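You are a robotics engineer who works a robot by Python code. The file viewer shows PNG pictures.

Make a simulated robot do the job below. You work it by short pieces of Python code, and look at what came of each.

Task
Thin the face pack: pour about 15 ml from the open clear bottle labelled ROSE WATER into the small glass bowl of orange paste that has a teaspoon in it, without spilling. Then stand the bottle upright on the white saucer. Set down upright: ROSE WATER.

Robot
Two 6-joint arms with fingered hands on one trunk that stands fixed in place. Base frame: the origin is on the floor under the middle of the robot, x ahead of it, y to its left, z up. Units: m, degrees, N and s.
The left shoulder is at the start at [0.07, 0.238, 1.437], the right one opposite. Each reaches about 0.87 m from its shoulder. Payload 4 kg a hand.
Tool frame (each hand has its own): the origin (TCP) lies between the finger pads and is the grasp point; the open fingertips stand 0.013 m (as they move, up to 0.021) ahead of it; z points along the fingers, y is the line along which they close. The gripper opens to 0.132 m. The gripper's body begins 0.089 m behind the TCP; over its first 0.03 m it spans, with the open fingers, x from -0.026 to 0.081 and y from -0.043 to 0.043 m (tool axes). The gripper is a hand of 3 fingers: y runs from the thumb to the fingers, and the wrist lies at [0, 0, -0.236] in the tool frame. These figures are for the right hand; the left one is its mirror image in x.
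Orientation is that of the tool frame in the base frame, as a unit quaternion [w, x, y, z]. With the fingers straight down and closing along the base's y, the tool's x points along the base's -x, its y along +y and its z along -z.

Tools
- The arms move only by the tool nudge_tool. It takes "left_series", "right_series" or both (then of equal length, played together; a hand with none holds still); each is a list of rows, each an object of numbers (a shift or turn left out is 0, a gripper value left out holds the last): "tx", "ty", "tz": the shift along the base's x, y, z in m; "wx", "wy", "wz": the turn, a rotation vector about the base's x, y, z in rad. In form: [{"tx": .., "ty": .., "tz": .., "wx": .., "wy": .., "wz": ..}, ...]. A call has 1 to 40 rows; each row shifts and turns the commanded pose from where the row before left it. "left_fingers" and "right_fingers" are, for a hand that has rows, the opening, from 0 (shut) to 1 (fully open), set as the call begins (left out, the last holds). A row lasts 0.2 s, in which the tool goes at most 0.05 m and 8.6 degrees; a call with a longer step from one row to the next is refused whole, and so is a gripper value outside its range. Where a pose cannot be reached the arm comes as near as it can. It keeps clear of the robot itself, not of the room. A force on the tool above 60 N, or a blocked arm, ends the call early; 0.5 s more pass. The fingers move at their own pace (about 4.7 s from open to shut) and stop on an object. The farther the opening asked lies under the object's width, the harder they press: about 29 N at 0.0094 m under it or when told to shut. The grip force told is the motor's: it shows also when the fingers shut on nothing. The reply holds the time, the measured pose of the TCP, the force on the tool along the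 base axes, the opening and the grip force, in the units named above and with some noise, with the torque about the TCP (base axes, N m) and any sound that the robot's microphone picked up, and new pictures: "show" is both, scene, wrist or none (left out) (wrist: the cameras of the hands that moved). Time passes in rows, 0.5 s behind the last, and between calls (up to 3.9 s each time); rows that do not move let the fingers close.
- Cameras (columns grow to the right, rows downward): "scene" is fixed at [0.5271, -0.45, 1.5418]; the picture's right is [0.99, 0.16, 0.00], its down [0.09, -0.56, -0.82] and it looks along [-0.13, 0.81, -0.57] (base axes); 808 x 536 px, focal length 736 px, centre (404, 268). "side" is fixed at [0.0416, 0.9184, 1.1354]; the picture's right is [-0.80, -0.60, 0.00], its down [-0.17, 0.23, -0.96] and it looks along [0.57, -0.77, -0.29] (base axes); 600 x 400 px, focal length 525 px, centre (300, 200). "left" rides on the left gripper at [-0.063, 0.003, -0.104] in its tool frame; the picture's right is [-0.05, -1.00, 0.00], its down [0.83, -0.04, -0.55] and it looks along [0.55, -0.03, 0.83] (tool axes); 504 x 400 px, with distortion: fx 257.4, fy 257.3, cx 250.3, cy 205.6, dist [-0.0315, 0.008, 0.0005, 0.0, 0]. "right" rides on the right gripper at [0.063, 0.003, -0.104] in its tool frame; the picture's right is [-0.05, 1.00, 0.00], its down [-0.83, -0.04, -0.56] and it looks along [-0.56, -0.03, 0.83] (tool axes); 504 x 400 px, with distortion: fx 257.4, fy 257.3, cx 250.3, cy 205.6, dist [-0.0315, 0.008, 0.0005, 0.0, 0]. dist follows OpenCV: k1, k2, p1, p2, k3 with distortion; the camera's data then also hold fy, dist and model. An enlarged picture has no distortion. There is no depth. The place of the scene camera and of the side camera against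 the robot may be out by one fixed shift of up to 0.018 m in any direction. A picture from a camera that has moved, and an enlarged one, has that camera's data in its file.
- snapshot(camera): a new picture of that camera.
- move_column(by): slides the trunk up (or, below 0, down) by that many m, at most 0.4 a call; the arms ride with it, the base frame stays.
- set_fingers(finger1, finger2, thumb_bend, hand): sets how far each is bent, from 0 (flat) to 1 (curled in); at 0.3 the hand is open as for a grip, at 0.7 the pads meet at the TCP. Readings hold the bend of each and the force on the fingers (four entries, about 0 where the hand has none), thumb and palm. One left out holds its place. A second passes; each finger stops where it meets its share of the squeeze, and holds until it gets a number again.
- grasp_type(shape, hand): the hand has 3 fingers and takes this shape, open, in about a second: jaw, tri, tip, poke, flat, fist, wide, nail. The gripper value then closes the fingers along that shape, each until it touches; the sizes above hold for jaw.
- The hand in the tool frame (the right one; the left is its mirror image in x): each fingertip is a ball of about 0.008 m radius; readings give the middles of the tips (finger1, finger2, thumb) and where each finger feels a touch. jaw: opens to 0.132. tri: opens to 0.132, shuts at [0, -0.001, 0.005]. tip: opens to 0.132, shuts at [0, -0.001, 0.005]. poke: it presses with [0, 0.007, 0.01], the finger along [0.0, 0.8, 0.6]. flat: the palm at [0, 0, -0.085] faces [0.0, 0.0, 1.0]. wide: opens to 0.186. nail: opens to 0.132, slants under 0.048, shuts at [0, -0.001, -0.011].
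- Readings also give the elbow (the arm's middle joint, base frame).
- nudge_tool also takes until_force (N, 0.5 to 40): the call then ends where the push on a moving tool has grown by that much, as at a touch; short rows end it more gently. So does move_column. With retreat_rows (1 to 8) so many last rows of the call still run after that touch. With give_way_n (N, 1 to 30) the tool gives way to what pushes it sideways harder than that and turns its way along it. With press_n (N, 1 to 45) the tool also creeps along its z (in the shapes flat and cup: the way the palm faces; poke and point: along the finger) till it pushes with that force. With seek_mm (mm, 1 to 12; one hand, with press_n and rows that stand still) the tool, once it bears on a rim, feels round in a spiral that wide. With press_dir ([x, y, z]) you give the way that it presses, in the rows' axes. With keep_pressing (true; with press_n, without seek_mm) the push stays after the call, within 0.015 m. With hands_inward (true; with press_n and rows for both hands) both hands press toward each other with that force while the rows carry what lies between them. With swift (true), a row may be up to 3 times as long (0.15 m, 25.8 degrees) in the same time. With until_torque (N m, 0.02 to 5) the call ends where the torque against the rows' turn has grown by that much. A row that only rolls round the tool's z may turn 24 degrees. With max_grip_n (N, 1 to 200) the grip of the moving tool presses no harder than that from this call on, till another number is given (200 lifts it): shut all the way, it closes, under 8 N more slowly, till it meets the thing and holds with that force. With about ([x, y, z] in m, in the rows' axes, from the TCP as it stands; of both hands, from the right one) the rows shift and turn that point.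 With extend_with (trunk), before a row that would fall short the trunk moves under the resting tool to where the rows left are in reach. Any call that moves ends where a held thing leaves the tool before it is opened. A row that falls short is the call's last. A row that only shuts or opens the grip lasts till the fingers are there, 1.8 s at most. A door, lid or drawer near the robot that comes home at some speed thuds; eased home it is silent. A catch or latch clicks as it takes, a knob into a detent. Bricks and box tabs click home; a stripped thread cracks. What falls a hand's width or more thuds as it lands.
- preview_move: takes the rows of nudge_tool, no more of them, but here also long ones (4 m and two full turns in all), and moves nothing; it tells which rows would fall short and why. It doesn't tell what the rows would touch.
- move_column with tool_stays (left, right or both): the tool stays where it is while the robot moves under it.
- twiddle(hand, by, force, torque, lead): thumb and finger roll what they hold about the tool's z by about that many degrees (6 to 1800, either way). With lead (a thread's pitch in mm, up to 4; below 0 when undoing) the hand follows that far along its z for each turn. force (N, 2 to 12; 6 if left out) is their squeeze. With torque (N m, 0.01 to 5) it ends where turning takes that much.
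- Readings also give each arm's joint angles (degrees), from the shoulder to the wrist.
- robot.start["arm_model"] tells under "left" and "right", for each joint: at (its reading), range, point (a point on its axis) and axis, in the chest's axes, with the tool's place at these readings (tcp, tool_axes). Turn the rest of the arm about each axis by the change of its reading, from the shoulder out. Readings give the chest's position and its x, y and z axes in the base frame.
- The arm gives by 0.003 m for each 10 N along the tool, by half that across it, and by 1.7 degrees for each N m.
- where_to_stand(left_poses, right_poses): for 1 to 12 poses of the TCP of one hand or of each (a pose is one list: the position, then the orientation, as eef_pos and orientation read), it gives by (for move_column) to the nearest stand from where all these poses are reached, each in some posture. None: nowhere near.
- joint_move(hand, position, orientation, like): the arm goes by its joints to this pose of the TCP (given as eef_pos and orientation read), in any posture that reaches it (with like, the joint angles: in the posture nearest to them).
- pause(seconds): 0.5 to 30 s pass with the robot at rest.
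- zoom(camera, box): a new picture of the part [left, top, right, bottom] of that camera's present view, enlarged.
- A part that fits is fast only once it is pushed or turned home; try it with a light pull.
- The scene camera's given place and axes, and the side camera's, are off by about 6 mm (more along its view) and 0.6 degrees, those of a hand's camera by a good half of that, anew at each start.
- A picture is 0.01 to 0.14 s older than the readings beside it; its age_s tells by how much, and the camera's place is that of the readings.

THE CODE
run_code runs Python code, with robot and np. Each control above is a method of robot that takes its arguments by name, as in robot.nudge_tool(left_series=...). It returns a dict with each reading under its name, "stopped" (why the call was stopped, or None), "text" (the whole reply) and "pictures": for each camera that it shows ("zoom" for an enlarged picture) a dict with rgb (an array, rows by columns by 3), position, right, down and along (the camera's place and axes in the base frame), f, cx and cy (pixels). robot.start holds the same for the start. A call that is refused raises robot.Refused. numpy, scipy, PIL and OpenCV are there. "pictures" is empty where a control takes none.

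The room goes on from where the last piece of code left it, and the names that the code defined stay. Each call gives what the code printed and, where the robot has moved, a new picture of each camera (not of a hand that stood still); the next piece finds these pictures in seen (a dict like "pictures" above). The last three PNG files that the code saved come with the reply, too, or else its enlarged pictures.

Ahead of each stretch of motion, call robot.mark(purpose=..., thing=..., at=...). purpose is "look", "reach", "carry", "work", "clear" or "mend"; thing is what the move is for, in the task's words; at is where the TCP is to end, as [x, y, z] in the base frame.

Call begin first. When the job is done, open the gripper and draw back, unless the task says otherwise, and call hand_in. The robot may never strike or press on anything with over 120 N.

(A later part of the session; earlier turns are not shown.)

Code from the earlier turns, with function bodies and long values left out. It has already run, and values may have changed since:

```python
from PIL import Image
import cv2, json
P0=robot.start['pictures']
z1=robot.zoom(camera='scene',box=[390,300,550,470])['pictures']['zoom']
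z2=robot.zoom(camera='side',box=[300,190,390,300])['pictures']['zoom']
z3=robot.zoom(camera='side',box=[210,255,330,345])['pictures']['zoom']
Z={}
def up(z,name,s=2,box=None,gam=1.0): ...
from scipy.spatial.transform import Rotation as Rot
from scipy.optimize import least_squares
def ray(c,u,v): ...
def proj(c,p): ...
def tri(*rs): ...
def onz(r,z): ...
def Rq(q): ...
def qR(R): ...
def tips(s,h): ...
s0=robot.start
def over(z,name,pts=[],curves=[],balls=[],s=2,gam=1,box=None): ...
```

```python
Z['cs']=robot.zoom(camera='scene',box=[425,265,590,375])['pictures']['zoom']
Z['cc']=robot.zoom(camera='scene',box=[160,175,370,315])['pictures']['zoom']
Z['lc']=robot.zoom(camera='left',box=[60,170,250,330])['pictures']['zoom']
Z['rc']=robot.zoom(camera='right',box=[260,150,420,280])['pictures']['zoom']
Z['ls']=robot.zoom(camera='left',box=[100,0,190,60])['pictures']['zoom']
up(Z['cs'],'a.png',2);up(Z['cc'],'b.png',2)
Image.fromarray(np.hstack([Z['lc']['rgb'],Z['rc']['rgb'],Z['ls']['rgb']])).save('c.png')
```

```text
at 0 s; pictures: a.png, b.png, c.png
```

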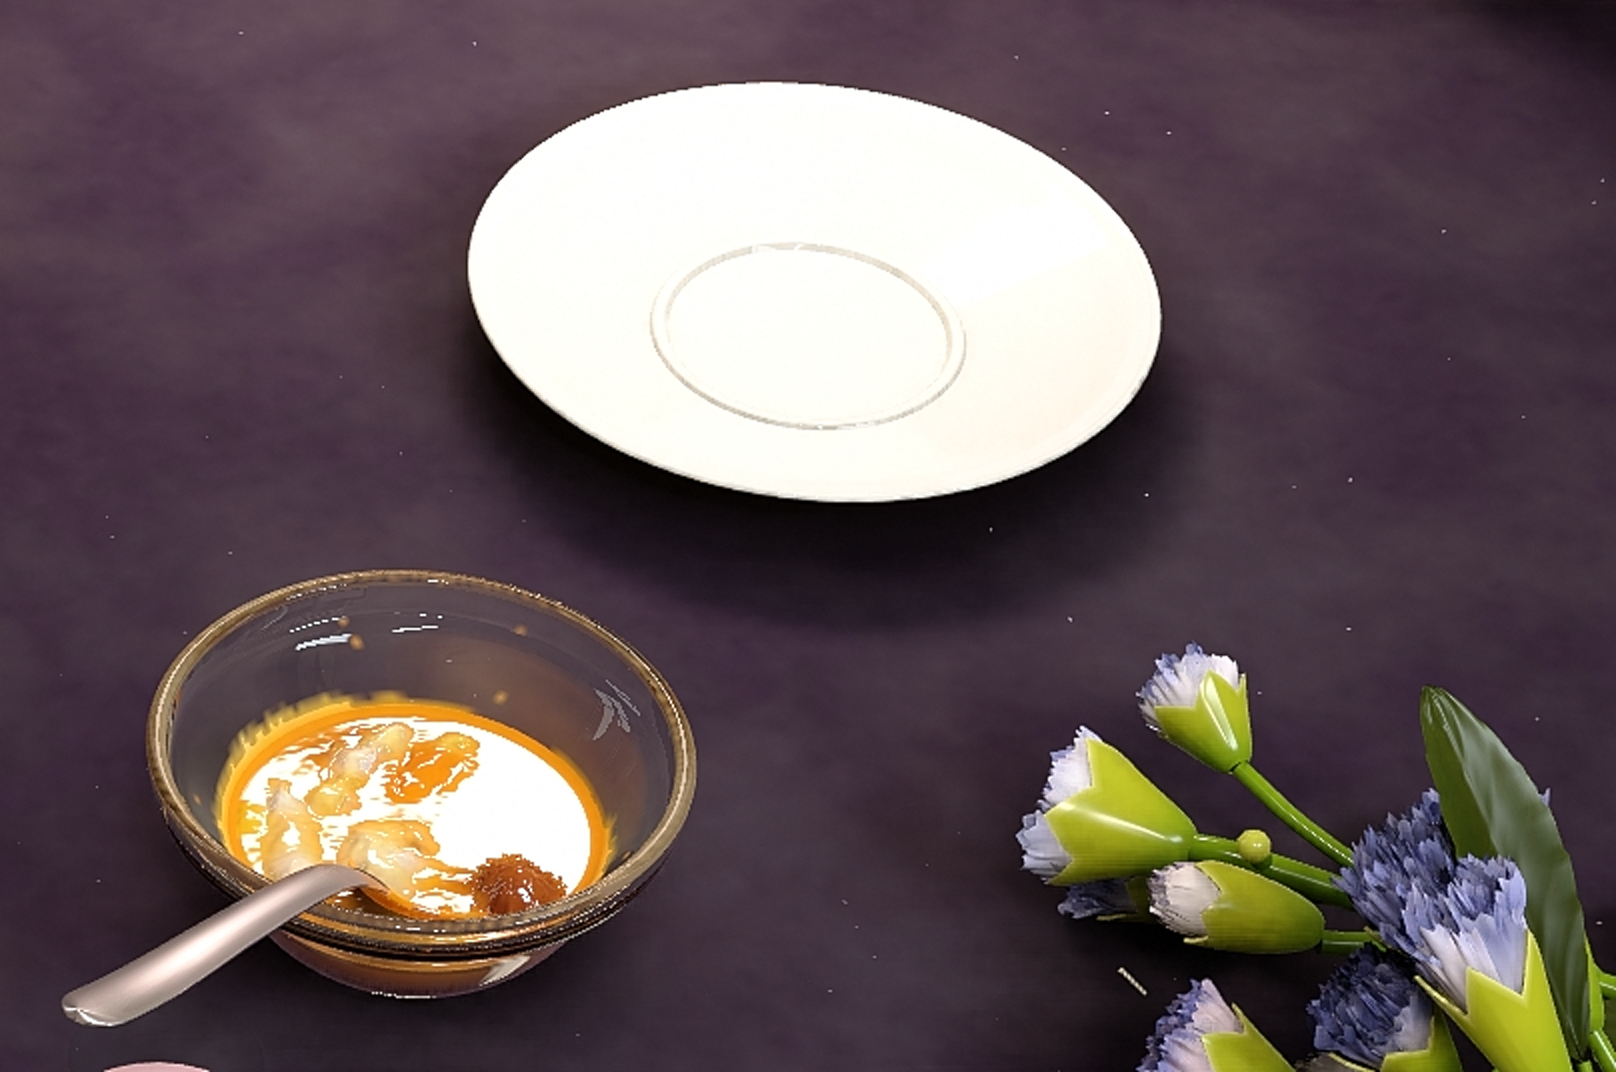

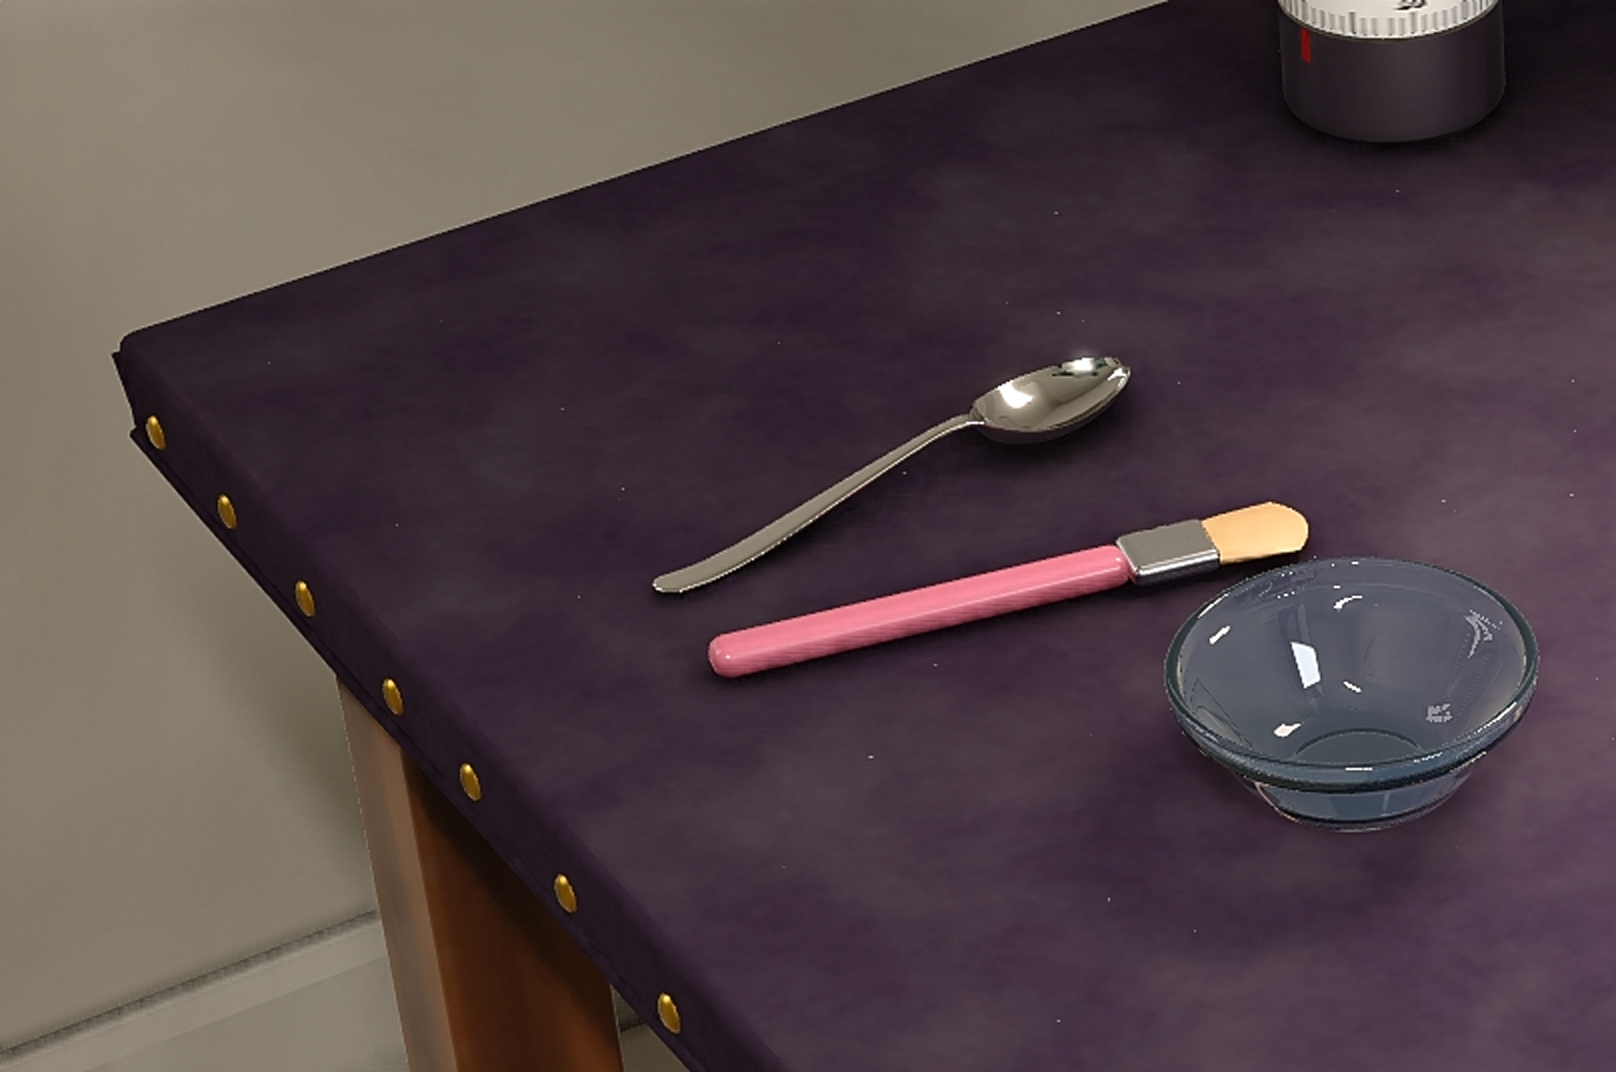

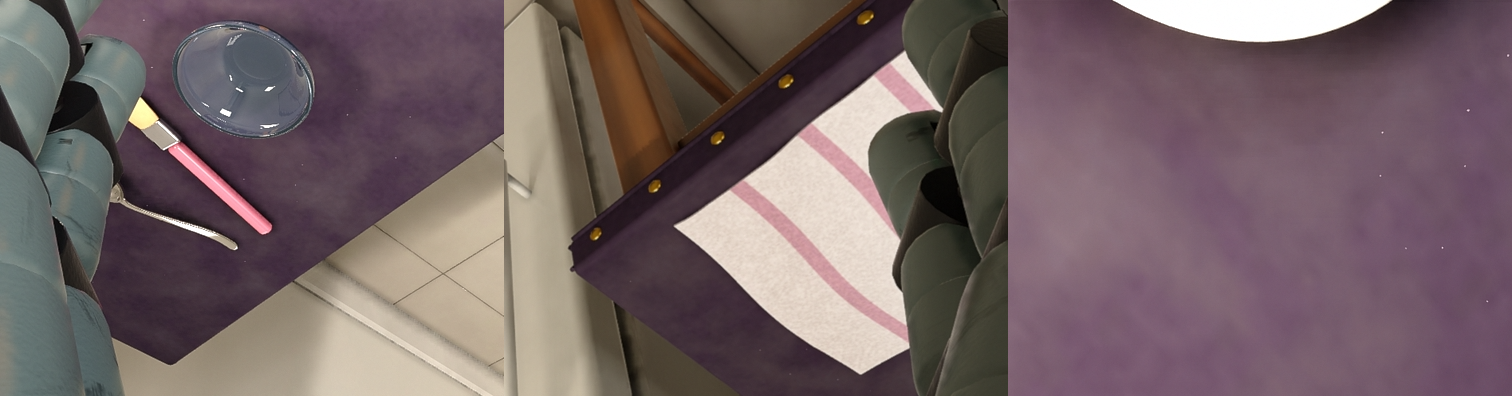

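```python
Z['z1'],Z['z2'],Z['z3']=z1,z2,z3
camof={'sb':'side','sb2':'side','cb':'scene','lb':'left','lw':'left','ss':'side','slt':'side','srt':'side','clt':'scene','cs':'scene','cc':'scene','lc':'left','rc':'right','ls':'left','z1':'scene','z2':'side','z3':'side'}
def contour(z,n=16):
    g=z['rgb'].min(2)>150
    cs,_=cv2.findContours(g.astype(np.uint8),cv2.RETR_EXTERNAL,cv2.CHAIN_APPROX_NONE)
    c=max(cs,key=cv2.contourArea)[:,0,:].astype(float)
    c=c[c[:,1]>2]
    return c[::max(1,len(c)//n)]+0.5
h=lambda L:[(a/2,b/2) for a,b in L]
hb=lambda L:[(200+a/2,b/2) for a,b in L]
TL,TR=tips(s0,'left'),tips(s0,'right')
known=[('slt',(104,286.5),TL[0]),('slt',(175.5,300.5),TL[1]),('slt',(502.5,196.5),TL[2]),('srt',(236,295),TR[0]),('srt',(178.5,291),TR[1]),('srt',(364,263),TR[2]),('clt',(500,161),TL[0]),('clt',(367.5,472),TL[2])]
pts={'sp':[('sb2',(134,308)),('cs',(36,508)),('lw',(433,231))],'br':[('cc',(356.5,329)),('lc',(268,231))],'st':[('cc',(327,293)),('lc',(237,248))],'fe':[('cc',(563,280)),('lc',(174,146))],'cl':[('sb',(137.5,27)),('rc',(170,226))]}
circ={'bowl':([.4865,.4286,.79,.045],[('z3',[(102,207),(374,197),(238,138),(160,153),(320,150)]),('cs',h([(146,735),(696,765),(410,569),(250,601),(580,612)])),('lw',[(36,40),(165,204),(75,160),(270,152),(320,10)])]),
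'saucer':([.5424,.58,.778,.06],[('ss',contour(Z['ss'])),('cs',contour(Z['cs'])),('ls',contour(Z['ls'],5))]),
'well':([.5424,.58,.77,.027],[('ss',[(202,252),(427,217),(340,174),(285,296)]),('cs',h([(650,320),(966,345),(795,241),(825,430)]))]),
'ring':([.4644,.2423,.8785,.014],[('sb',h([(455,187),(685,187)])),('cb',hb([(280,330),(577,337),(425,229),(430,438)])),('sb',h([(570,152),(570,223)]))]),
'level':([.4644,.2416,.8277,.019],[('sb',h([(406,541),(560,597),(540,488),(450,579)])),('cb',hb([(607,675),(410,528),(420,813),(222,645),(540,780)])),('lb',[(430,105),(483,170),(345,342),(273,268)])])}
cams=['scene','side','left','right']
def corr(c,d):
    c=dict(c);R=Rot.from_rotvec(d[3:]).as_matrix()
    c['position']=c['position']+d[:3]
    for k in('right','down','along'): c[k]=R@c[k]
    return c
def circle(c,r,n=200,ax=(0,0,1)):
    ax=np.array(ax,float);ax/=np.linalg.norm(ax)
    e1=np.cross(ax,[0.3,1,0.1]);e1/=np.linalg.norm(e1);e2=np.cross(ax,e1)
    t=np.linspace(0,2*np.pi,n,endpoint=False)
    return np.array(c)+r*(np.outer(np.cos(t),e1)+np.outer(np.sin(t),e2))
def cdist(U,q):
    i=np.argmin(((U-q)**2).sum(1));t=U[(i+1)%len(U)]-U[i-1];t/=np.linalg.norm(t);d=q-U[i]
    return t[0]*d[1]-t[1]*d[0]
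def res(x,show=False):
    D={c:x[6*i:6*i+6] for i,c in enumerate(cams)};r=[]
    C={k:corr(Z[k],D[camof[k]]) for k in camof}
    for c in cams:
        sp,sr=(0.010,0.008) if c in('scene','side') else (0.003,0.005)
        r+=list(D[c][:3]/sp)+list(D[c][3:]/sr)
    for k,u,p in known:
        dist=np.linalg.norm(p-C[k]['position']); e=(proj(C[k],p)[0]-u)/C[k]['f']*dist; r+=list(e/0.0007)
        if show: print(k,e*1000)
    j=24
    for n,ob in pts.items():
        p=x[j:j+3];j+=3
        for k,u in ob:
            dist=np.linalg.norm(p-C[k]['position']); e=(proj(C[k],p)[0]-u)/C[k]['f']*dist; r+=list(e/0.001)
            if show: print(n,k,p,e*1000)
    cc={}
    for n,(_,ob) in circ.items():
        p=x[j:j+4];j+=4;cc[n]=p
        for k,us in ob:
            U=proj(C[k],circle(p[:3],p[3],720));dist=np.linalg.norm(p[:3]-C[k]['position'])
            e=np.array([cdist(U,np.array(u)) for u in us])/C[k]['f']*dist; r+=list(e/0.0007)
            if show: print(n,k,p,np.round(e*1000,1))
    r+=list((cc['ring'][:2]-cc['level'][:2])/0.0002)+list((cc['well'][:2]-cc['saucer'][:2])/0.0002)
    return np.array(r)
x0=[0]*24
for n,ob in pts.items(): x0+=list(tri(*[ray(Z[k],*u) for k,u in ob])[0])
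for n in circ: x0+=circ[n][0]
sol=least_squares(res,np.array(x0),x_scale=0.001,diff_step=None,loss='soft_l1')
res(sol.x,True);D={c:sol.x[6*i:6*i+6] for i,c in enumerate(cams)};print(D)
```

```text
slt [0.0714 0.0212]
slt [2.1067 0.496 ]
slt [-0.7615 -0.1821]
srt [0.5852 0.2241]
srt [-0.6234  0.1765]
srt [ 0.1581 -0.3859]
clt [0.3799 0.3684]
clt [-0.0427 -0.8186]
sp sb2 [0.4516 0.3377 0.8089] [ 0.1465 -0.0123]
sp cs [0.4516 0.3377 0.8089] [0.3399 0.0164]
sp lw [0.4516 0.3377 0.8089] [-0.0582  0.1346]
br cc [0.0869 0.6188 0.765 ] [0.0118 0.0202]
br lc [0.0869 0.6188 0.765 ] [-0.0078  0.0194]
st cc [0.062  0.6488 0.7626] [0.2328 0.4804]
st lc [0.062  0.6488 0.7626] [-0.1677  0.4226]
fe cc [0.1745 0.6729 0.7669] [-0.0941 -0.1355]
fe lc [0.1745 0.6729 0.7669] [ 0.0495 -0.1354]
cl sb [ 0.7783 -0.1324  0.7601] [0.0052 0.0048]
cl rc [ 0.7783 -0.1324  0.7601] [0.0021 0.0064]
bowl z3 [0.4965 0.4243 0.7929 0.043 ] [ 0.1  0.3  0.2 -0.  -0.4]
bowl cs [0.4965 0.4243 0.7929 0.043 ] [ 0.2  0.2  0.2  0.1 -0. ]
bowl lw [0.4965 0.4243 0.7929 0.043 ] [-0.4 -0.2  0.   0.1 -0.2]
saucer ss [0.5538 0.577  0.7756 0.0599] [ 0.3  0.3  0.2  0.1 -0.2 -0.4 -0.   0.   0.3  0.1  0.3  0.1 -0.  -0.1 -0.5  0.   0.3]
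saucer cs [0.5538 0.577  0.7756 0.0599] [ 0.2 -0.1  0.1  0.1 -0.1 -0.2 -0.1 -0.   0.1  0.   0.1  0.1  0.1 -0.2 -0.1 -0.2  0.1]
saucer ls [0.5538 0.577  0.7756 0.0599] [ 0.2  0.2  0.2 -0.  -0.3 -0.3]
well ss [0.5538 0.577  0.7647 0.0275] [-0.1  0.   0.2  0. ]
well cs [0.5538 0.577  0.7647 0.0275] [ 0.1  0.2 -0.4 -0.1]
ring sb [0.4731 0.2373 0.8821 0.0157] [-0.1 -0. ]
ring cb [0.4731 0.2373 0.8821 0.0157] [-0.   0.2 -0.1  0.1]
ring sb [0.4731 0.2373 0.8821 0.0157] [ 0.2 -0. ]
level sb [0.4731 0.2373 0.8311 0.0213] [ 0.   0.  -0.2  0.2]
level cb [0.4731 0.2373 0.8311 0.0213] [-0.  -0.1 -0.2 -0.3 -0.3]
level lb [0.4731 0.2373 0.8311 0.0213] [ 0.5 -0.4  5.1 -0.4]
{'scene': array([-0.0015,  0.0136, -0.0028, -0.0099, -0.0056, -0.0058]), 'side': array([ 0.002 ,  0.0088,  0.0034, -0.0061, -0.0025,  0.0005]), 'left': array([-0.0009, -0.0028, -0.0044, -0.0009,  0.0076, -0.0006]), 'right': array([ 0.    ,  0.    ,  0.    ,  0.    , -0.0001,  0.    ])}
at 0 s; pictures: none, as the robot has not moved
```

```python
C={k:corr(Z[k],D[camof[k]]) for k in camof}
B=np.array([0.4731,0.2373]);BOWL=np.array([0.4965,0.4243,0.793]);SAU=np.array([0.5538,0.577,0.7635])
def sil(c,u,v):
    o,d=ray(c,u,v);t=((B-o[:2])@d[:2])/(d[:2]@d[:2]);p=o+t*d
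    return np.linalg.norm(p[:2]-B),p[2]
for n,(u,v) in dict(topL=(481,78),topR=(666,78),neckL=(479,150),neckR=(663,150),sL=(476,220),sR=(664,222),s2L=(440,295),s2R=(698,295),s3L=(408,360),s3R=(722,355),s4L=(397,395),s4R=(731,395),bL=(394,440),b2L=(391,650)).items(): print(n,np.array(sil(C['sb'],u/2,v/2)))
for n,(u,v) in dict(lL=(397,630),lR=(701,630),oL=(388,640),oR=(711,640),l2=(402,400)).items(): print(n,np.array(sil(C['sb2'],u/2,v/2)))
def front(c,u,v,r,far=False):
    o,d=ray(c,u,v);a=d[:2]@d[:2];b=2*d[:2]@(o[:2]-B);cc=((o[:2]-B)**2).sum()-r*r
    t=(-b+(1 if far else -1)*np.sqrt(b*b-4*a*cc))/2/a;return (o+t*d)[2]
print('liq bottom',front(C['sb2'],275,703/2,0.0205),front(C['sb2'],275,703/2,0.0212),'outer bottom',front(C['sb2'],275,717/2,0.021))
print('top front',front(C['sb'],286,104/2,0.0122),'back',front(C['sb'],286,52/2,0.0122,True))
cv=[circle([*B,z],r,80) for z,r in((0.759,0.0215),(0.7615,0.0208),(0.8311,0.0213),(0.8972,0.0122))]
over(C['sb'],'a.png',curves=cv);over(C['sb2'],'b.png',curves=cv,gam=0.7);over(C['cb'],'c.png',curves=cv,gam=0.7,box=[200,0,640,536])
```

```text
topL [0.0124 0.8972]
topR [0.0124 0.8979]
neckL [0.0125 0.8871]
neckR [0.0123 0.8878]
sL [0.0127 0.8771]
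sR [0.0127 0.8776]
s2L [0.0173 0.8663]
s2R [0.0176 0.8673]
s3L [0.0215 0.8569]
s3R [0.0211 0.8589]
s4L [0.0229 0.8518]
s4R [0.0225 0.8532]
bL [0.0232 0.8452]
b2L [0.0232 0.8143]
lL [0.0215 0.7632]
lR [0.0211 0.7649]
oL [0.0227 0.7616]
oR [0.0226 0.7635]
l2 [0.0214 0.7981]
liq bottom 0.7623240661312043 0.7626567332484672 outer bottom 0.7604545758655117
top front 0.8975171731751688 back 0.897578345591305
at 0 s; pictures: a.png, b.png, c.png
```

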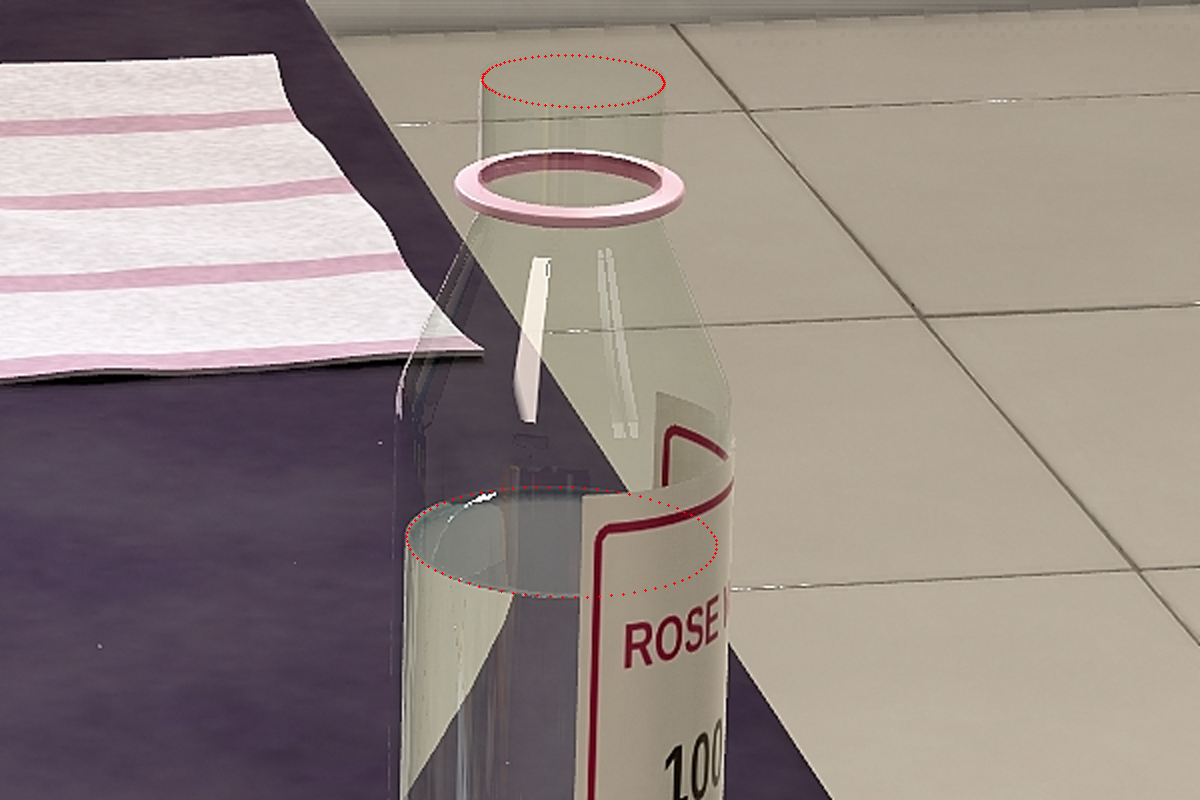

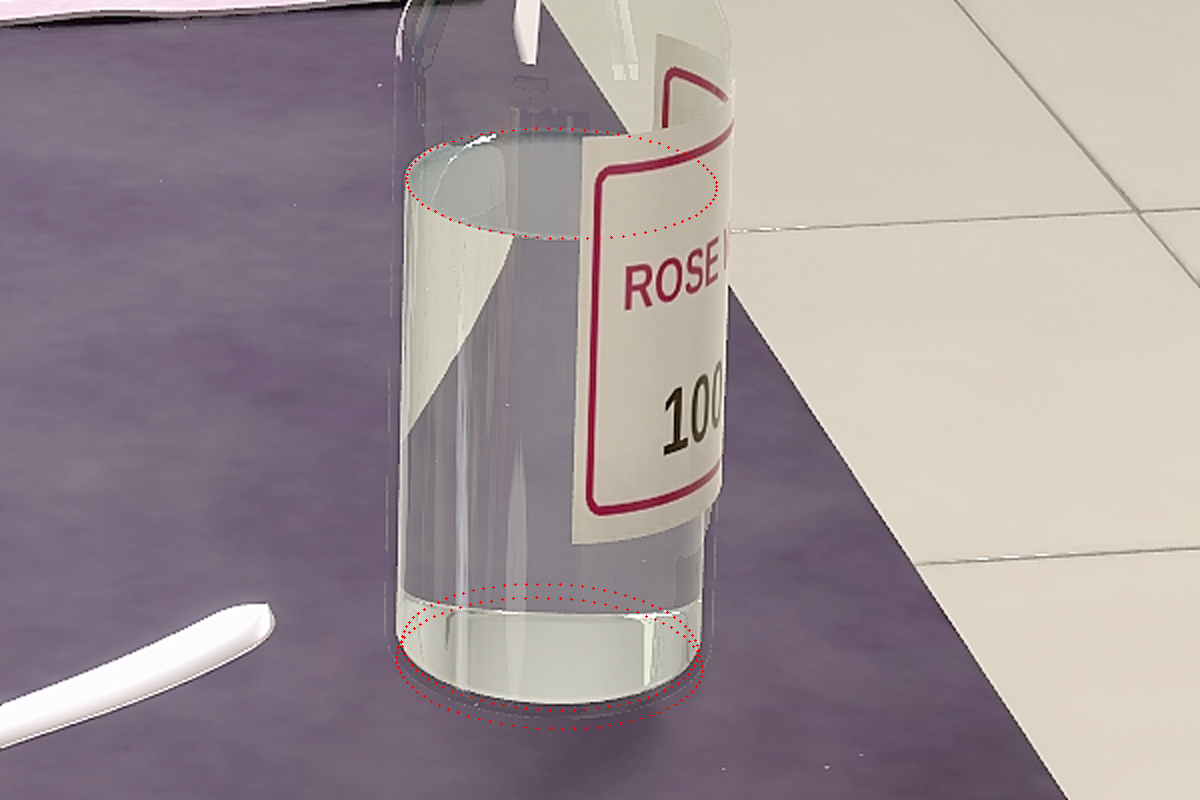

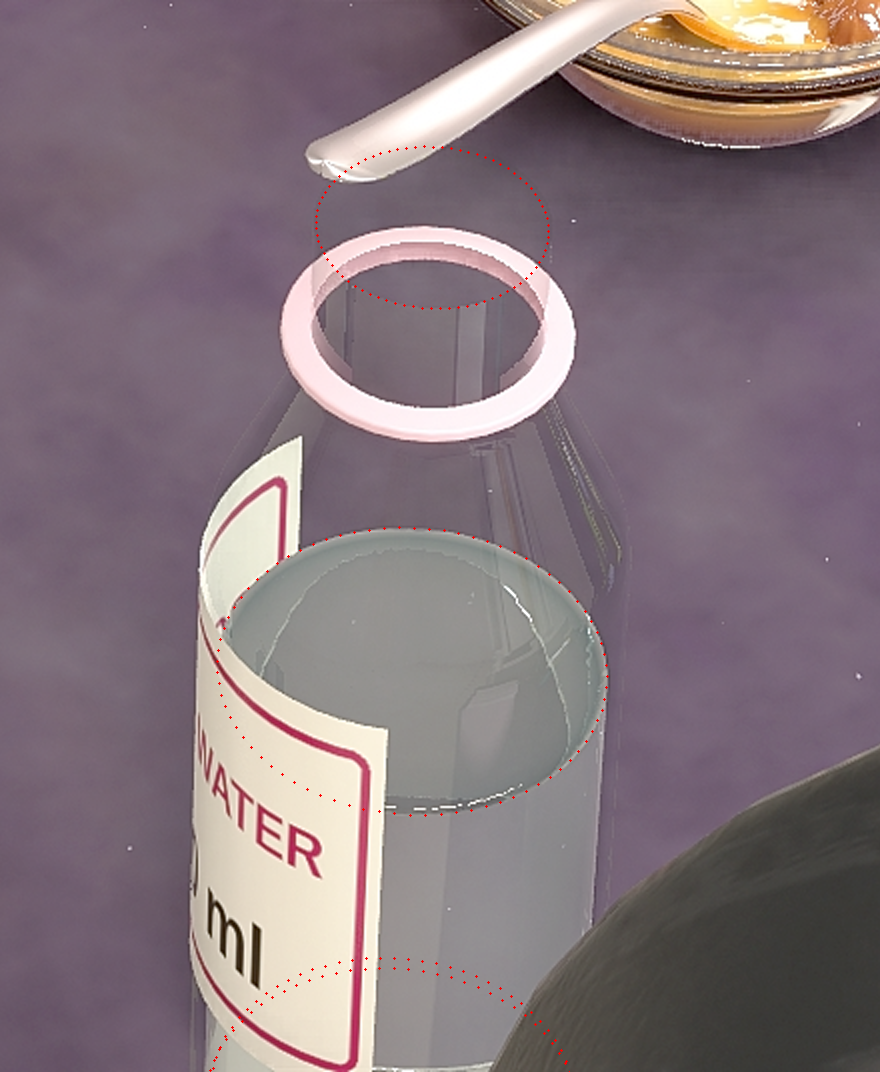

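```python
ZT=0.760
prof_h=np.array([0.002,0.004,0.087,0.0925,0.098,0.1068,0.1173,0.121,0.1375]);prof_o=np.array([0.022,0.0229,0.0229,0.0226,0.0213,0.01745,0.0127,0.0124,0.0124])
WALL=0.0014
hs=np.linspace(0.002,0.1375,600);ri=np.interp(hs,prof_h,prof_o)-WALL;dh=hs[1]-hs[0]
def vol(th,lev): # lev: height of surface over base centre
    t=np.radians(th); d=(lev-hs*np.cos(t))/max(np.sin(t),1e-6); u=np.clip(d/ri,-1,1)
    return (ri**2*(np.pi/2+np.arcsin(u)+u*np.sqrt(1-u*u))).sum()*dh*1e6
def liph(th): t=np.radians(th); return 0.1375*np.cos(t)-ri[-1]*np.sin(t)
V0=vol(0,0.8311-ZT);print('V0',V0)
for th in range(68,86): print(th,[round(V0-vol(th,liph(th)+hd),1) for hd in(0,0.001,0.002,0.003)])
AM=s0['arm_model']['left']
def fk(q,chest):
    R=np.eye(3);t=np.zeros(3);Ps=[]
    for i in range(7):
        p=np.array(AM['point'][i]);Ps.append(R@p+t+chest)
        if i==2: continue
        Ri=Rot.from_rotvec(np.array(AM['axis'][i])*np.radians(q[i]-AM['at'][i])).as_matrix()
        t=t+R@(p-Ri@p);R=R@Ri
    return R@np.array(AM['tcp'])+t+chest,R@np.array(AM['tool_axes']).T,Ps
idx=[0,1,3,4,5,6]
def ik(p,R,q0,chest):
    def f(x):
        q=np.zeros(7);q[idx]=x;a,b,_=fk(q,chest)
        return np.r_[a-p,0.2*Rot.from_matrix(b@R.T).as_rotvec()]
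    lo=np.array(AM['range'])[idx,0];hi=np.array(AM['range'])[idx,1]
    s=least_squares(f,np.clip(np.array(q0)[idx],lo+1e-3,hi-1e-3),bounds=(lo,hi));q=np.zeros(7);q[idx]=s.x
    return q,np.linalg.norm(s.fun)
Rd=np.diag([-1.,1,-1])
def Rh(yaw,pitch): return Rot.from_euler('z',yaw,degrees=True).as_matrix()@Rot.from_euler('y',pitch-90,degrees=True).as_matrix()@Rd
from scipy.spatial.transform import Slerp
ch0=np.array(s0['chest position'])
def test(dz,yg,yp,ys,pit):
    ch=ch0+[0,0,dz];G=np.array([*B,0.82])
    dp=np.array([np.cos(np.radians(yp)),np.sin(np.radians(yp)),0])
    keys=[('start',np.array(s0['left_eef_pos']),Rd),('pre',G-0.08*Rh(yg,pit)[:,2],Rh(yg,pit)),('g',G,Rh(yg,pit)),('lift',G+[-0.02,0,0.07],Rh(yg,pit)),('p0',BOWL-0.09*dp+[0,0,0.07],Rh(yp,pit)),('p40',BOWL-0.085*dp+[0,0,0.045],Rh(yp,pit+40)),('p80',BOWL-0.085*dp+[0,0,0.028],Rh(yp,pit+80)),('p0',BOWL-0.09*dp+[0,0,0.07],Rh(yp,pit)),('sau',SAU+[0,0,0.06],Rh(ys,pit))]
    q=np.array(s0['left_joint angles']);print('--',dz,yg,yp,ys,pit)
    for a,b in zip(keys,keys[1:]):
        sl=Slerp([0,1],Rot.from_matrix([a[2],b[2]]));em=0;m6=999
        for t in np.linspace(0,1,8):
            q,e=ik(a[1]+(b[1]-a[1])*t,sl(t).as_matrix(),q,ch);em=max(em,e);m6=min(m6,abs(q[5]))
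        print(b[0],np.round(q),round(em,4),round(m6),np.round(fk(q,ch)[2][3],2))
test(0,0,0,20,25);test(-0.15,0,0,15,25);test(-0.15,-20,-15,0,20);test(-0.08,-25,-15,0,25)
```

```text
V0 100.38835740084856
68 [np.float64(-39.3), np.float64(-41.6), np.float64(-43.9), np.float64(-46.0)]
69 [np.float64(-37.3), np.float64(-39.8), np.float64(-42.1), np.float64(-44.4)]
70 [np.float64(-35.1), np.float64(-37.7), np.float64(-40.2), np.float64(-42.7)]
71 [np.float64(-32.7), np.float64(-35.4), np.float64(-38.1), np.float64(-40.7)]
72 [np.float64(-29.9), np.float64(-32.9), np.float64(-35.8), np.float64(-38.5)]
73 [np.float64(-26.8), np.float64(-30.0), np.float64(-33.1), np.float64(-36.0)]
74 [np.float64(-23.3), np.float64(-26.8), np.float64(-30.1), np.float64(-33.2)]
75 [np.float64(-19.3), np.float64(-23.0), np.float64(-26.6), np.float64(-30.1)]
76 [np.float64(-14.8), np.float64(-18.8), np.float64(-22.7), np.float64(-26.4)]
77 [np.float64(-9.5), np.float64(-13.9), np.float64(-18.1), np.float64(-22.2)]
78 [np.float64(-3.8), np.float64(-8.3), np.float64(-12.8), np.float64(-17.2)]
79 [np.float64(2.3), np.float64(-2.4), np.float64(-7.0), np.float64(-11.7)]
80 [np.float64(8.7), np.float64(3.9), np.float64(-0.9), np.float64(-5.7)]
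81 [np.float64(15.2), np.float64(10.3), np.float64(5.4), np.float64(0.6)]
82 [np.float64(21.8), np.float64(16.9), np.float64(12.0), np.float64(7.0)]
83 [np.float64(28.4), np.float64(23.5), np.float64(18.6), np.float64(13.6)]
84 [np.float64(35.0), np.float64(30.2), np.float64(25.3), np.float64(20.3)]
85 [np.float64(41.7), np.float64(36.9), np.float64(31.9), np.float64(27.0)]
-- 0 0 0 20 25
pre [-30.  -0.   0.  88.  -0.   7.  90.] 0.0 7 [-0.07  0.24  1.15]
g [-15.  -0.   0.  72.  -0.   9.  90.] 0.0 7 [0.01 0.24 1.12]
lift [-26.  -0.   0.  94.   0.  -3.  90.] 0.0 0 [-0.04  0.24  1.14]
p0 [-29.  28.   0.  80.   8.  13. 110.] 0.0192 0 [-0.04  0.39  1.17]
p40 [-17.  32.   0.  90.  32. -48.  90.] 0.0 5 [0.02 0.41 1.17]
p80 [ 17.  21.   0.  56.  18. -89.  78.] 0.0 48 [0.18 0.35 1.16]
p0 [-29.  28.   0.  80.   8.  13. 110.] 0.0 5 [-0.04  0.39  1.17]
sau [ 23.  24.   0.  11.  -2.  27. 116.] 0.0046 12 [0.21 0.37 1.18]
-- -0.15 0 0 15 25
pre [-42.  -0.   0. 124.   0. -17.  90.] 0.0134 17 [-0.12  0.24  1.03]
g [-27.  -0.   0. 110.   0. -18.  90.] 0.0 17 [-0.05  0.24  0.99]
lift [-33.  -0.   0. 126.   0. -28.  90.] 0.0 18 [-0.08  0.24  1.  ]
p0 [-44.  51.   0. 117. -36. -25. 172.] 0.0284 21 [-0.05  0.49  1.12]
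p40 [-29.  64.   0. 116.  42. -52. 120.] 0.0284 25 [0.03 0.53 1.15]
p80 [  12.   30.    0.   87.   30. -114.   88.] 0.0 52 [0.16 0.4  1.02]
p0 [-44.  51.   0. 117. -36. -25. 172.] 0.0284 25 [-0.05  0.49  1.12]
sau [ -9.  42.   0.  76.   7.  -8. 129.] 0.0284 8 [0.06 0.45 1.05]
-- -0.15 -20 -15 0 20
pre [-41.  28.   0. 115.  98.  -8.  11.] 0.0295 8 [-0.09  0.39  1.05]
g [-26.  16.   0. 104.  76. -17.  24.] 0.0 8 [-0.04  0.33  1.  ]
lift [-33.  24.   0. 120.  47. -18.  61.] 0.0 17 [-0.06  0.37  1.02]
p0 [-51.  66.   0. 100.  53.  26.  92.] 0.0 2 [-0.01  0.53  1.18]
p40 [-60. 107.   0. 108. 164.  11.  20.] 0.0128 11 [0.17 0.54 1.31]
p80 [-66. 141.   0.  96. 128. -27.  88.] 0.0262 2 [0.31 0.44 1.36]
p0 [-39.  59.   0. 104. -32.  -2. 172.] 0.0611 2 [-0.01  0.51  1.14]
sau [ -5.  43.   0.  62. -32.  20. 163.] 0.0611 2 [0.08 0.46 1.05]
-- -0.08 -25 -15 0 25
pre [-34.  25.   0. 102. 101. -18.   4.] 0.0026 18 [-0.07  0.37  1.1 ]
g [-20.  15.   0.  90.  88. -24.   7.] 0.0 18 [-0.01  0.32  1.06]
lift [-28.  21.   0. 108.  68. -22.  35.] 0.0 22 [-0.04  0.35  1.08]
p0 [-35.  48.   0.  88. 164. -19. -34.] 0.0131 11 [-0.03  0.48  1.17]
p40 [-23.  51.   0.  99.  53. -49.  80.] 0.0131 8 [0.02 0.49 1.16]
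p80 [  13.   26.    0.   74.   20. -103.   67.] 0.0 49 [0.16 0.38 1.08]
p0 [-35.  48.   0.  88. 164. -19. -34.] 0.0131 8 [-0.03  0.48  1.17]
sau [  6.  36.   0.  43. 138. -27. -19.] 0.0131 18 [0.13 0.43 1.1 ]
at 0 s; pictures: none, as the robot has not moved
```

```python
import itertools,time
AP=np.array(AM['point']);AA=np.array(AM['axis']);RG=np.array(AM['range'])
def rod(a,t):
    K=np.array([[0,-a[2],a[1]],[a[2],0,-a[0]],[-a[1],a[0],0]]);return np.eye(3)+np.sin(t)*K+(1-np.cos(t))*K@K
TA=np.array(AM['tool_axes']).T;TC=np.array(AM['tcp'])
def fkj(q,ch):
    R=np.eye(3);t=np.zeros(3);P=[];A=[]
    for i in idx:
        P.append(R@AP[i]+t+ch);A.append(R@AA[i]);Ri=rod(AA[i],np.radians(q[i]-AM['at'][i]));t=t+R@(AP[i]-Ri@AP[i]);R=R@Ri
    p=R@TC+t+ch;P=np.array(P);A=np.array(A)
    return p,R@TA,np.r_[np.cross(A,p-P).T,0.2*A.T],P
def ikf(p,R,q,ch):
    q=np.array(q,float)
    for _ in range(12):
        a,b,J,P=fkj(q,ch);E=R@b.T;e=np.r_[p-a,0.1*np.array([E[2,1]-E[1,2],E[0,2]-E[2,0],E[1,0]-E[0,1]])]
        if np.linalg.norm(e)<2e-4:break
        d=J.T@np.linalg.solve(J@J.T+1e-5*np.eye(6),e);q[idx]+=np.degrees(np.clip(d,-.4,.4))
    return q,np.linalg.norm(e),np.linalg.svd(J,compute_uv=False)[-1]
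def az(a): return np.array([np.cos(np.radians(a)),np.sin(np.radians(a)),0])
def tilt(a,th): return rod(az(a+90),np.radians(th))
def seq(keys,q,ch,n=4):
    sm=9;mm=999;tr=0;Q=[]
    for a,b in zip(keys,keys[1:]):
        rv=Rot.from_matrix(b[1]@a[1].T).as_rotvec();an=np.linalg.norm(rv)+1e-9
        for t in np.linspace(0,1,n+1)[1:]:
            q2,e,s=ikf(a[0]+(b[0]-a[0])*t,rod(rv/an,an*t)@a[1],q,ch)
            if e>1e-3: return None
            tr+=np.abs(q2-q).sum();q=q2;sm=min(sm,s);mm=min(mm,(q-RG[:,0])[idx].min(),(RG[:,1]-q)[idx].min())
        Q.append(np.round(q))
    return sm,mm,tr,Q
out=[];t0=time.time()
for dz,pit in itertools.product((-0.08,-0.12,-0.16,-0.2),(20,30,38)):
    ch=ch0+[0,0,dz];G=np.array([*B,0.82]);yg=0
    k1=[(np.array(s0['left_eef_pos'])+[0,0,dz],Rd),(G-0.06*Rh(yg,pit)[:,2],Rh(yg,pit)),(G,Rh(yg,pit)),(G+[0,0,0.07],Rh(yg,pit))]
    r1=seq(k1,s0['left_joint angles'],ch)
    if not r1: continue
    for yp,rel in itertools.product((0,15,25,35),(0,-20,-40,-60,-90)):
        a=yp+rel;dp=az(a)
        k2=[k1[-1],(BOWL-0.07*dp+[0,0,0.08],Rh(yp,pit)),(BOWL-0.08*dp+[0,0,0.05],tilt(a,40)@Rh(yp,pit)),(BOWL-0.085*dp+[0,0,0.03],tilt(a,84)@Rh(yp,pit))]
        r2=seq(k2,r1[3][-1],ch)
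        if not r2: continue
        r3=seq([k2[1],(SAU+[0,0,0.1],Rh(35,pit)),(SAU+[0,0,0.06],Rh(35,pit))],r2[3][0],ch,3)
        if not r3: continue
        out.append((round(min(r1[0],r2[0],r3[0]),4),round(min(r1[1],r2[1],r3[1])),round(r1[2]+r2[2]+r3[2]),dz,pit,yp,a,r2[3][0],r2[3][-1],r3[3][-1]))
print(time.time()-t0)
for o in sorted([o for o in out if o[1]>3],key=lambda o:-o[0])[:70]: print(*o)
```

```text
25 25 [-28.  21.   0. 114. -20. -44. 141.] [  29.   21.    0.   47.   25. -110.  101.] [  3.  30.   0.  68.  -8. -30. 140.]
0.052 23 793 -0.08 38 15 -75 [-24.  43.   0.  99.   4. -28. 138.] [  -2.    9.    0.   57. -103.  -53.  136.] [  3.  30.   0.  68.  -8. -30. 140.]
0.0507 18 820 -0.12 38 15 -75 [-28.  52.   0. 106.   3. -33. 147.] [ -7.  10.   0.  71. -95. -52. 125.] [  0.  34.   0.  77.  -3. -37. 139.]
0.0507 5 885 -0.12 38 25 -15 [-33.  40.   0. 119. -13. -48. 155.] [  18.    7.    0.   69.  -37. -110.   82.] [  0.  34.   0.  77.  -3. -37. 139.]
0.0507 15 862 -0.12 38 25 -35 [-32.  45.   0. 116. -10. -46. 157.] [  7.   3.   0.  76. -59. -90.  84.] [  0.  34.   0.  77.  -3. -37. 139.]
0.0507 18 788 -0.12 38 25 -65 [-26.  45.   0. 110.  -5. -44. 153.] [ -4.   7.   0.  69. -92. -61. 121.] [  0.  34.   0.  77.  -3. -37. 139.]
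0.0507 17 845 -0.12 38 35 -25 [-27.  33.   0. 117. -17. -57. 155.] [ 12.   2.   0.  68. -58. -98.  90.] [  0.  34.   0.  77.  -3. -37. 139.]
0.0507 17 794 -0.12 38 35 -55 [-23.  37.   0. 112. -12. -55. 155.] [  1.   4.   0.  64. -91. -71. 120.] [  0.  34.   0.  77.  -3. -37. 139.]
0.0506 18 804 -0.08 38 35 -55 [-22.  31.   0. 105. -17. -49. 154.] [  7.   3.   0.  48. -95. -72. 130.] [  3.  30.   0.  68.  -8. -30. 140.]
0.0495 11 973 -0.12 38 15 -25 [-37.  53.   0. 116. -10. -37. 160.] [  13.    8.    0.   75.  -39. -104.   73.] [  0.  34.   0.  77.  -3. -37. 139.]
0.0487 9 923 -0.12 30 25 -15 [-34.  34.   0. 116. -29. -41. 162.] [  11.    8.    0.   80.  -35. -106.   80.] [ -2.  31.   0.  76. -21. -30. 154.]
0.0487 7 890 -0.12 30 25 -35 [-33.  39.   0. 113. -27. -40. 165.] [  0.   4.   0.  84. -57. -83.  82.] [ -2.  31.   0.  76. -21. -30. 154.]
0.0487 10 806 -0.12 30 25 -65 [-28.  41.   0. 108. -22. -38. 162.] [ -8.   9.   0.  72. -96. -55. 125.] [ -2.  31.   0.  76. -21. -30. 154.]
0.0487 4 895 -0.12 30 35 -5 [-29.  21.   0. 117. -35. -49. 157.] [  16.    7.    0.   74.  -33. -111.   88.] [ -2.  31.   0.  76. -21. -30. 154.]
0.0487 11 872 -0.12 30 35 -25 [-29.  27.   0. 115. -32. -49. 161.] [  6.   2.   0.  78. -58. -92.  88.] [ -2.  31.   0.  76. -21. -30. 154.]
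0.0487 10 818 -0.12 30 35 -55 [-25.  32.   0. 110. -27. -48. 162.] [ -4.   5.   0.  69. -94. -64. 122.] [ -2.  31.   0.  76. -21. -30. 154.]
0.0487 12 928 -0.12 38 15 -45 [-35.  55.   0. 112.  -6. -34. 160.] [  2.   5.   0.  81. -58. -82.  79.] [  0.  34.   0.  77.  -3. -37. 139.]
0.0473 10 844 -0.16 38 25 -65 [-29.  56.   0. 116.  -2. -49. 162.] [ -7.   8.   0.  80. -87. -62. 112.] [ -2.  38.   0.  85.   1. -43. 140.]
0.0473 13 874 -0.16 38 35 -25 [-28.  40.   0. 124. -12. -63. 158.] [  11.    3.    0.   78.  -59. -102.   83.] [ -2.  38.   0.  85.   1. -43. 140.]
0.0473 13 818 -0.16 38 35 -55 [-25.  45.   0. 119.  -8. -61. 159.] [ -3.   4.   0.  76. -87. -72. 111.] [ -2.  38.   0.  85.   1. -43. 140.]
0.0466 11 834 -0.12 30 15 -75 [-29.  48.   0. 104. -17. -26. 161.] [ -11.   13.    0.   73. -100.  -46.  131.] [ -2.  31.   0.  76. -21. -30. 154.]
0.045 5 842 -0.16 30 25 -65 [-31.  50.   0. 115. -18. -44. 167.] [-12.  10.   0.  83. -89. -55. 116.] [ -4.  35.   0.  84. -14. -36. 151.]
0.045 11 888 -0.16 30 35 -25 [-30.  34.   0. 122. -26. -56. 161.] [  5.   3.   0.  86. -58. -96.  81.] [ -4.  35.   0.  84. -14. -36. 151.]
0.045 9 829 -0.16 30 35 -55 [-27.  39.   0. 117. -22. -55. 163.] [ -8.   6.   0.  81. -89. -64. 113.] [ -4.  35.   0.  84. -14. -36. 151.]
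0.0426 5 940 -0.16 38 25 -35 [-35.  57.   0. 122.  -7. -52. 167.] [  5.   4.   0.  84. -59. -94.  78.] [ -2.  38.   0.  85.   1. -43. 140.]
0.0403 6 875 -0.2 38 35 -55 [-26.  56.   0. 125.  -2. -66. 166.] [ -5.   5.   0.  86. -84. -72. 103.] [ -3.  43.   0.  92.   5. -49. 141.]
0.0396 7 932 -0.2 30 35 -25 [-31.  42.   0. 129. -21. -64. 164.] [   5.    3.    0.   94.  -59. -100.   75.] [ -6.  40.   0.  91.  -9. -42. 151.]
0.0396 5 869 -0.2 30 35 -55 [-28.  48.   0. 124. -17. -62. 167.] [-10.   7.   0.  90. -84. -65. 105.] [ -6.  40.   0.  91.  -9. -42. 151.]
0.0386 7 934 -0.2 38 35 -25 [-29.  51.   0. 130.  -7. -70. 165.] [  10.    3.    0.   86.  -60. -106.   77.] [ -3.  43.   0.  92.   5. -49. 141.]
0.0377 4 969 -0.08 38 0 0 [-37.  48.   0. 108.   3. -19. 135.] [  29.   20.    0.   49.   10. -111.   76.] [  3.  30.   0.  68.  -8. -30. 140.]
0.0358 6 934 -0.08 30 15 15 [-34.  28.   0. 109. -30. -26. 154.] [  21.   23.    0.   63.   23. -109.   95.] [  2.  28.   0.  65. -30. -23. 160.]
0.0358 7 961 -0.08 30 15 -5 [-35.  34.   0. 108. -31. -25. 161.] [  17.   15.    0.   69.   -9. -108.   83.] [  2.  28.   0.  65. -30. -23. 160.]
0.0358 7 959 -0.08 30 15 -25 [-34.  38.   0. 105. -31. -24. 165.] [  8.   8.   0.  77. -36. -94.  77.] [  2.  28.   0.  65. -30. -23. 160.]
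0.0358 7 907 -0.08 30 15 -45 [-32.  40.   0. 102. -28. -22. 165.] [ -2.   6.   0.  79. -57. -71.  84.] [  2.  28.   0.  65. -30. -23. 160.]
0.0358 12 820 -0.08 30 15 -75 [-25.  40.   0.  96. -18. -20. 155.] [  -6.   12.    0.   59. -110.  -48.  143.] [  2.  28.   0.  65. -30. -23. 160.]
0.0358 6 919 -0.08 30 25 25 [-30.  17.   0. 110. -36. -35. 152.] [  20.   23.    0.   63.   28. -109.  106.] [  2.  28.   0.  65. -30. -23. 160.]
0.0358 4 920 -0.08 30 25 5 [-31.  23.   0. 110. -35. -35. 158.] [  20.   14.    0.   66.   -5. -111.   93.] [  2.  28.   0.  65. -30. -23. 160.]
0.0358 10 914 -0.08 30 25 -15 [-32.  28.   0. 108. -34. -34. 162.] [  12.    7.    0.   71.  -35. -100.   84.] [  2.  28.   0.  65. -30. -23. 160.]
0.0358 8 874 -0.08 30 25 -35 [-30.  32.   0. 105. -32. -33. 164.] [  2.   4.   0.  74. -59. -79.  89.] [  2.  28.   0.  65. -30. -23. 160.]
0.0358 11 808 -0.08 30 25 -65 [-25.  34.   0. 100. -26. -32. 161.] [  -3.    8.    0.   58. -103.  -56.  136.] [  2.  28.   0.  65. -30. -23. 160.]
0.0358 8 935 -0.08 30 35 35 [-25.   7.   0. 109. -45. -42. 154.] [  20.   23.    0.   63.   32. -107.  116.] [  2.  28.   0.  65. -30. -23. 160.]
0.0358 10 903 -0.08 30 35 -5 [-28.  18.   0. 109. -40. -43. 161.] [  17.    6.    0.   65.  -33. -105.   93.] [  2.  28.   0.  65. -30. -23. 160.]
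0.0358 9 878 -0.08 30 35 -25 [-27.  23.   0. 107. -37. -43. 163.] [  8.   2.   0.  68. -59. -88.  95.] [  2.  28.   0.  65. -30. -23. 160.]
0.0358 9 835 -0.08 30 35 -55 [-23.  27.   0. 102. -33. -42. 163.] [  1.   5.   0.  55. -99. -65. 132.] [  2.  28.   0.  65. -30. -23. 160.]
0.0358 9 919 -0.16 38 15 -75 [-33.  65.   0. 113.   1. -36. 163.] [-11.  12.   0.  82. -87. -52. 115.] [ -2.  38.   0.  85.   1. -43. 140.]
0.0298 9 986 -0.08 38 0 -20 [-37.  51.   0. 105.   4. -16. 137.] [  20.   13.    0.   63.  -17. -106.   69.] [  3.  30.   0.  68.  -8. -30. 140.]
0.0281 18 942 -0.12 38 0 -90 [-26.  57.   0.  98.  35. -18. 112.] [ -10.   16.    0.   72. -104.  -39.  136.] [  0.  34.   0.  77.  -3. -37. 139.]
0.0267 23 1005 -0.08 38 0 -90 [-21.  48.   0.  91.  46. -18.  92.] [  -5.   14.    0.   58. -116.  -41.  149.] [  3.  30.   0.  68.  -8. -30. 140.]
0.0248 23 945 -0.08 38 0 -40 [-34.  53.   0. 101.  13. -14. 130.] [  8.   9.   0.  74. -39. -89.  67.] [  3.  30.   0.  68.  -8. -30. 140.]
0.0227 23 920 -0.08 38 0 -60 [-30.  52.   0.  97.  29. -14. 113.] [ -3.   9.   0.  78. -58. -64.  79.] [  3.  30.   0.  68.  -8. -30. 140.]
0.0201 18 996 -0.12 38 0 -60 [-37.  65.   0. 104.   5. -15. 149.] [ -5.  10.   0.  87. -54. -68.  73.] [  0.  34.   0.  77.  -3. -37. 139.]
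0.0185 6 1091 -0.08 30 0 0 [-37.  43.   0. 104. -30. -10. 162.] [  21.   22.    0.   63.   17. -109.   80.] [  2.  28.   0.  65. -30. -23. 160.]
0.0177 13 959 -0.16 38 0 -90 [-33.  71.   0. 104.  17. -17. 145.] [-14.  19.   0.  83. -92. -38. 124.] [ -2.  38.   0.  85.   1. -43. 140.]
0.0138 18 933 -0.12 30 0 -90 [-27.  54.   0.  96.  17.  -8. 126.] [ -12.   20.    0.   71. -115.  -34.  149.] [ -2.  31.   0.  76. -21. -30. 154.]
0.0092 10 1188 -0.08 30 0 -90 [-22.  45.   0.  88.  58.  -7.  77.] [  -6.   17.    0.   57. -128.  -38.  162.] [  2.  28.   0.  65. -30. -23. 160.]
0.0064 12 908 -0.08 30 0 -60 [-30.  48.   0.  93.  -3.  -3. 142.] [ -8.  12.   0.  84. -52. -57.  78.] [  2.  28.   0.  65. -30. -23. 160.]
at 0 s; pictures: none, as the robot has not moved
```

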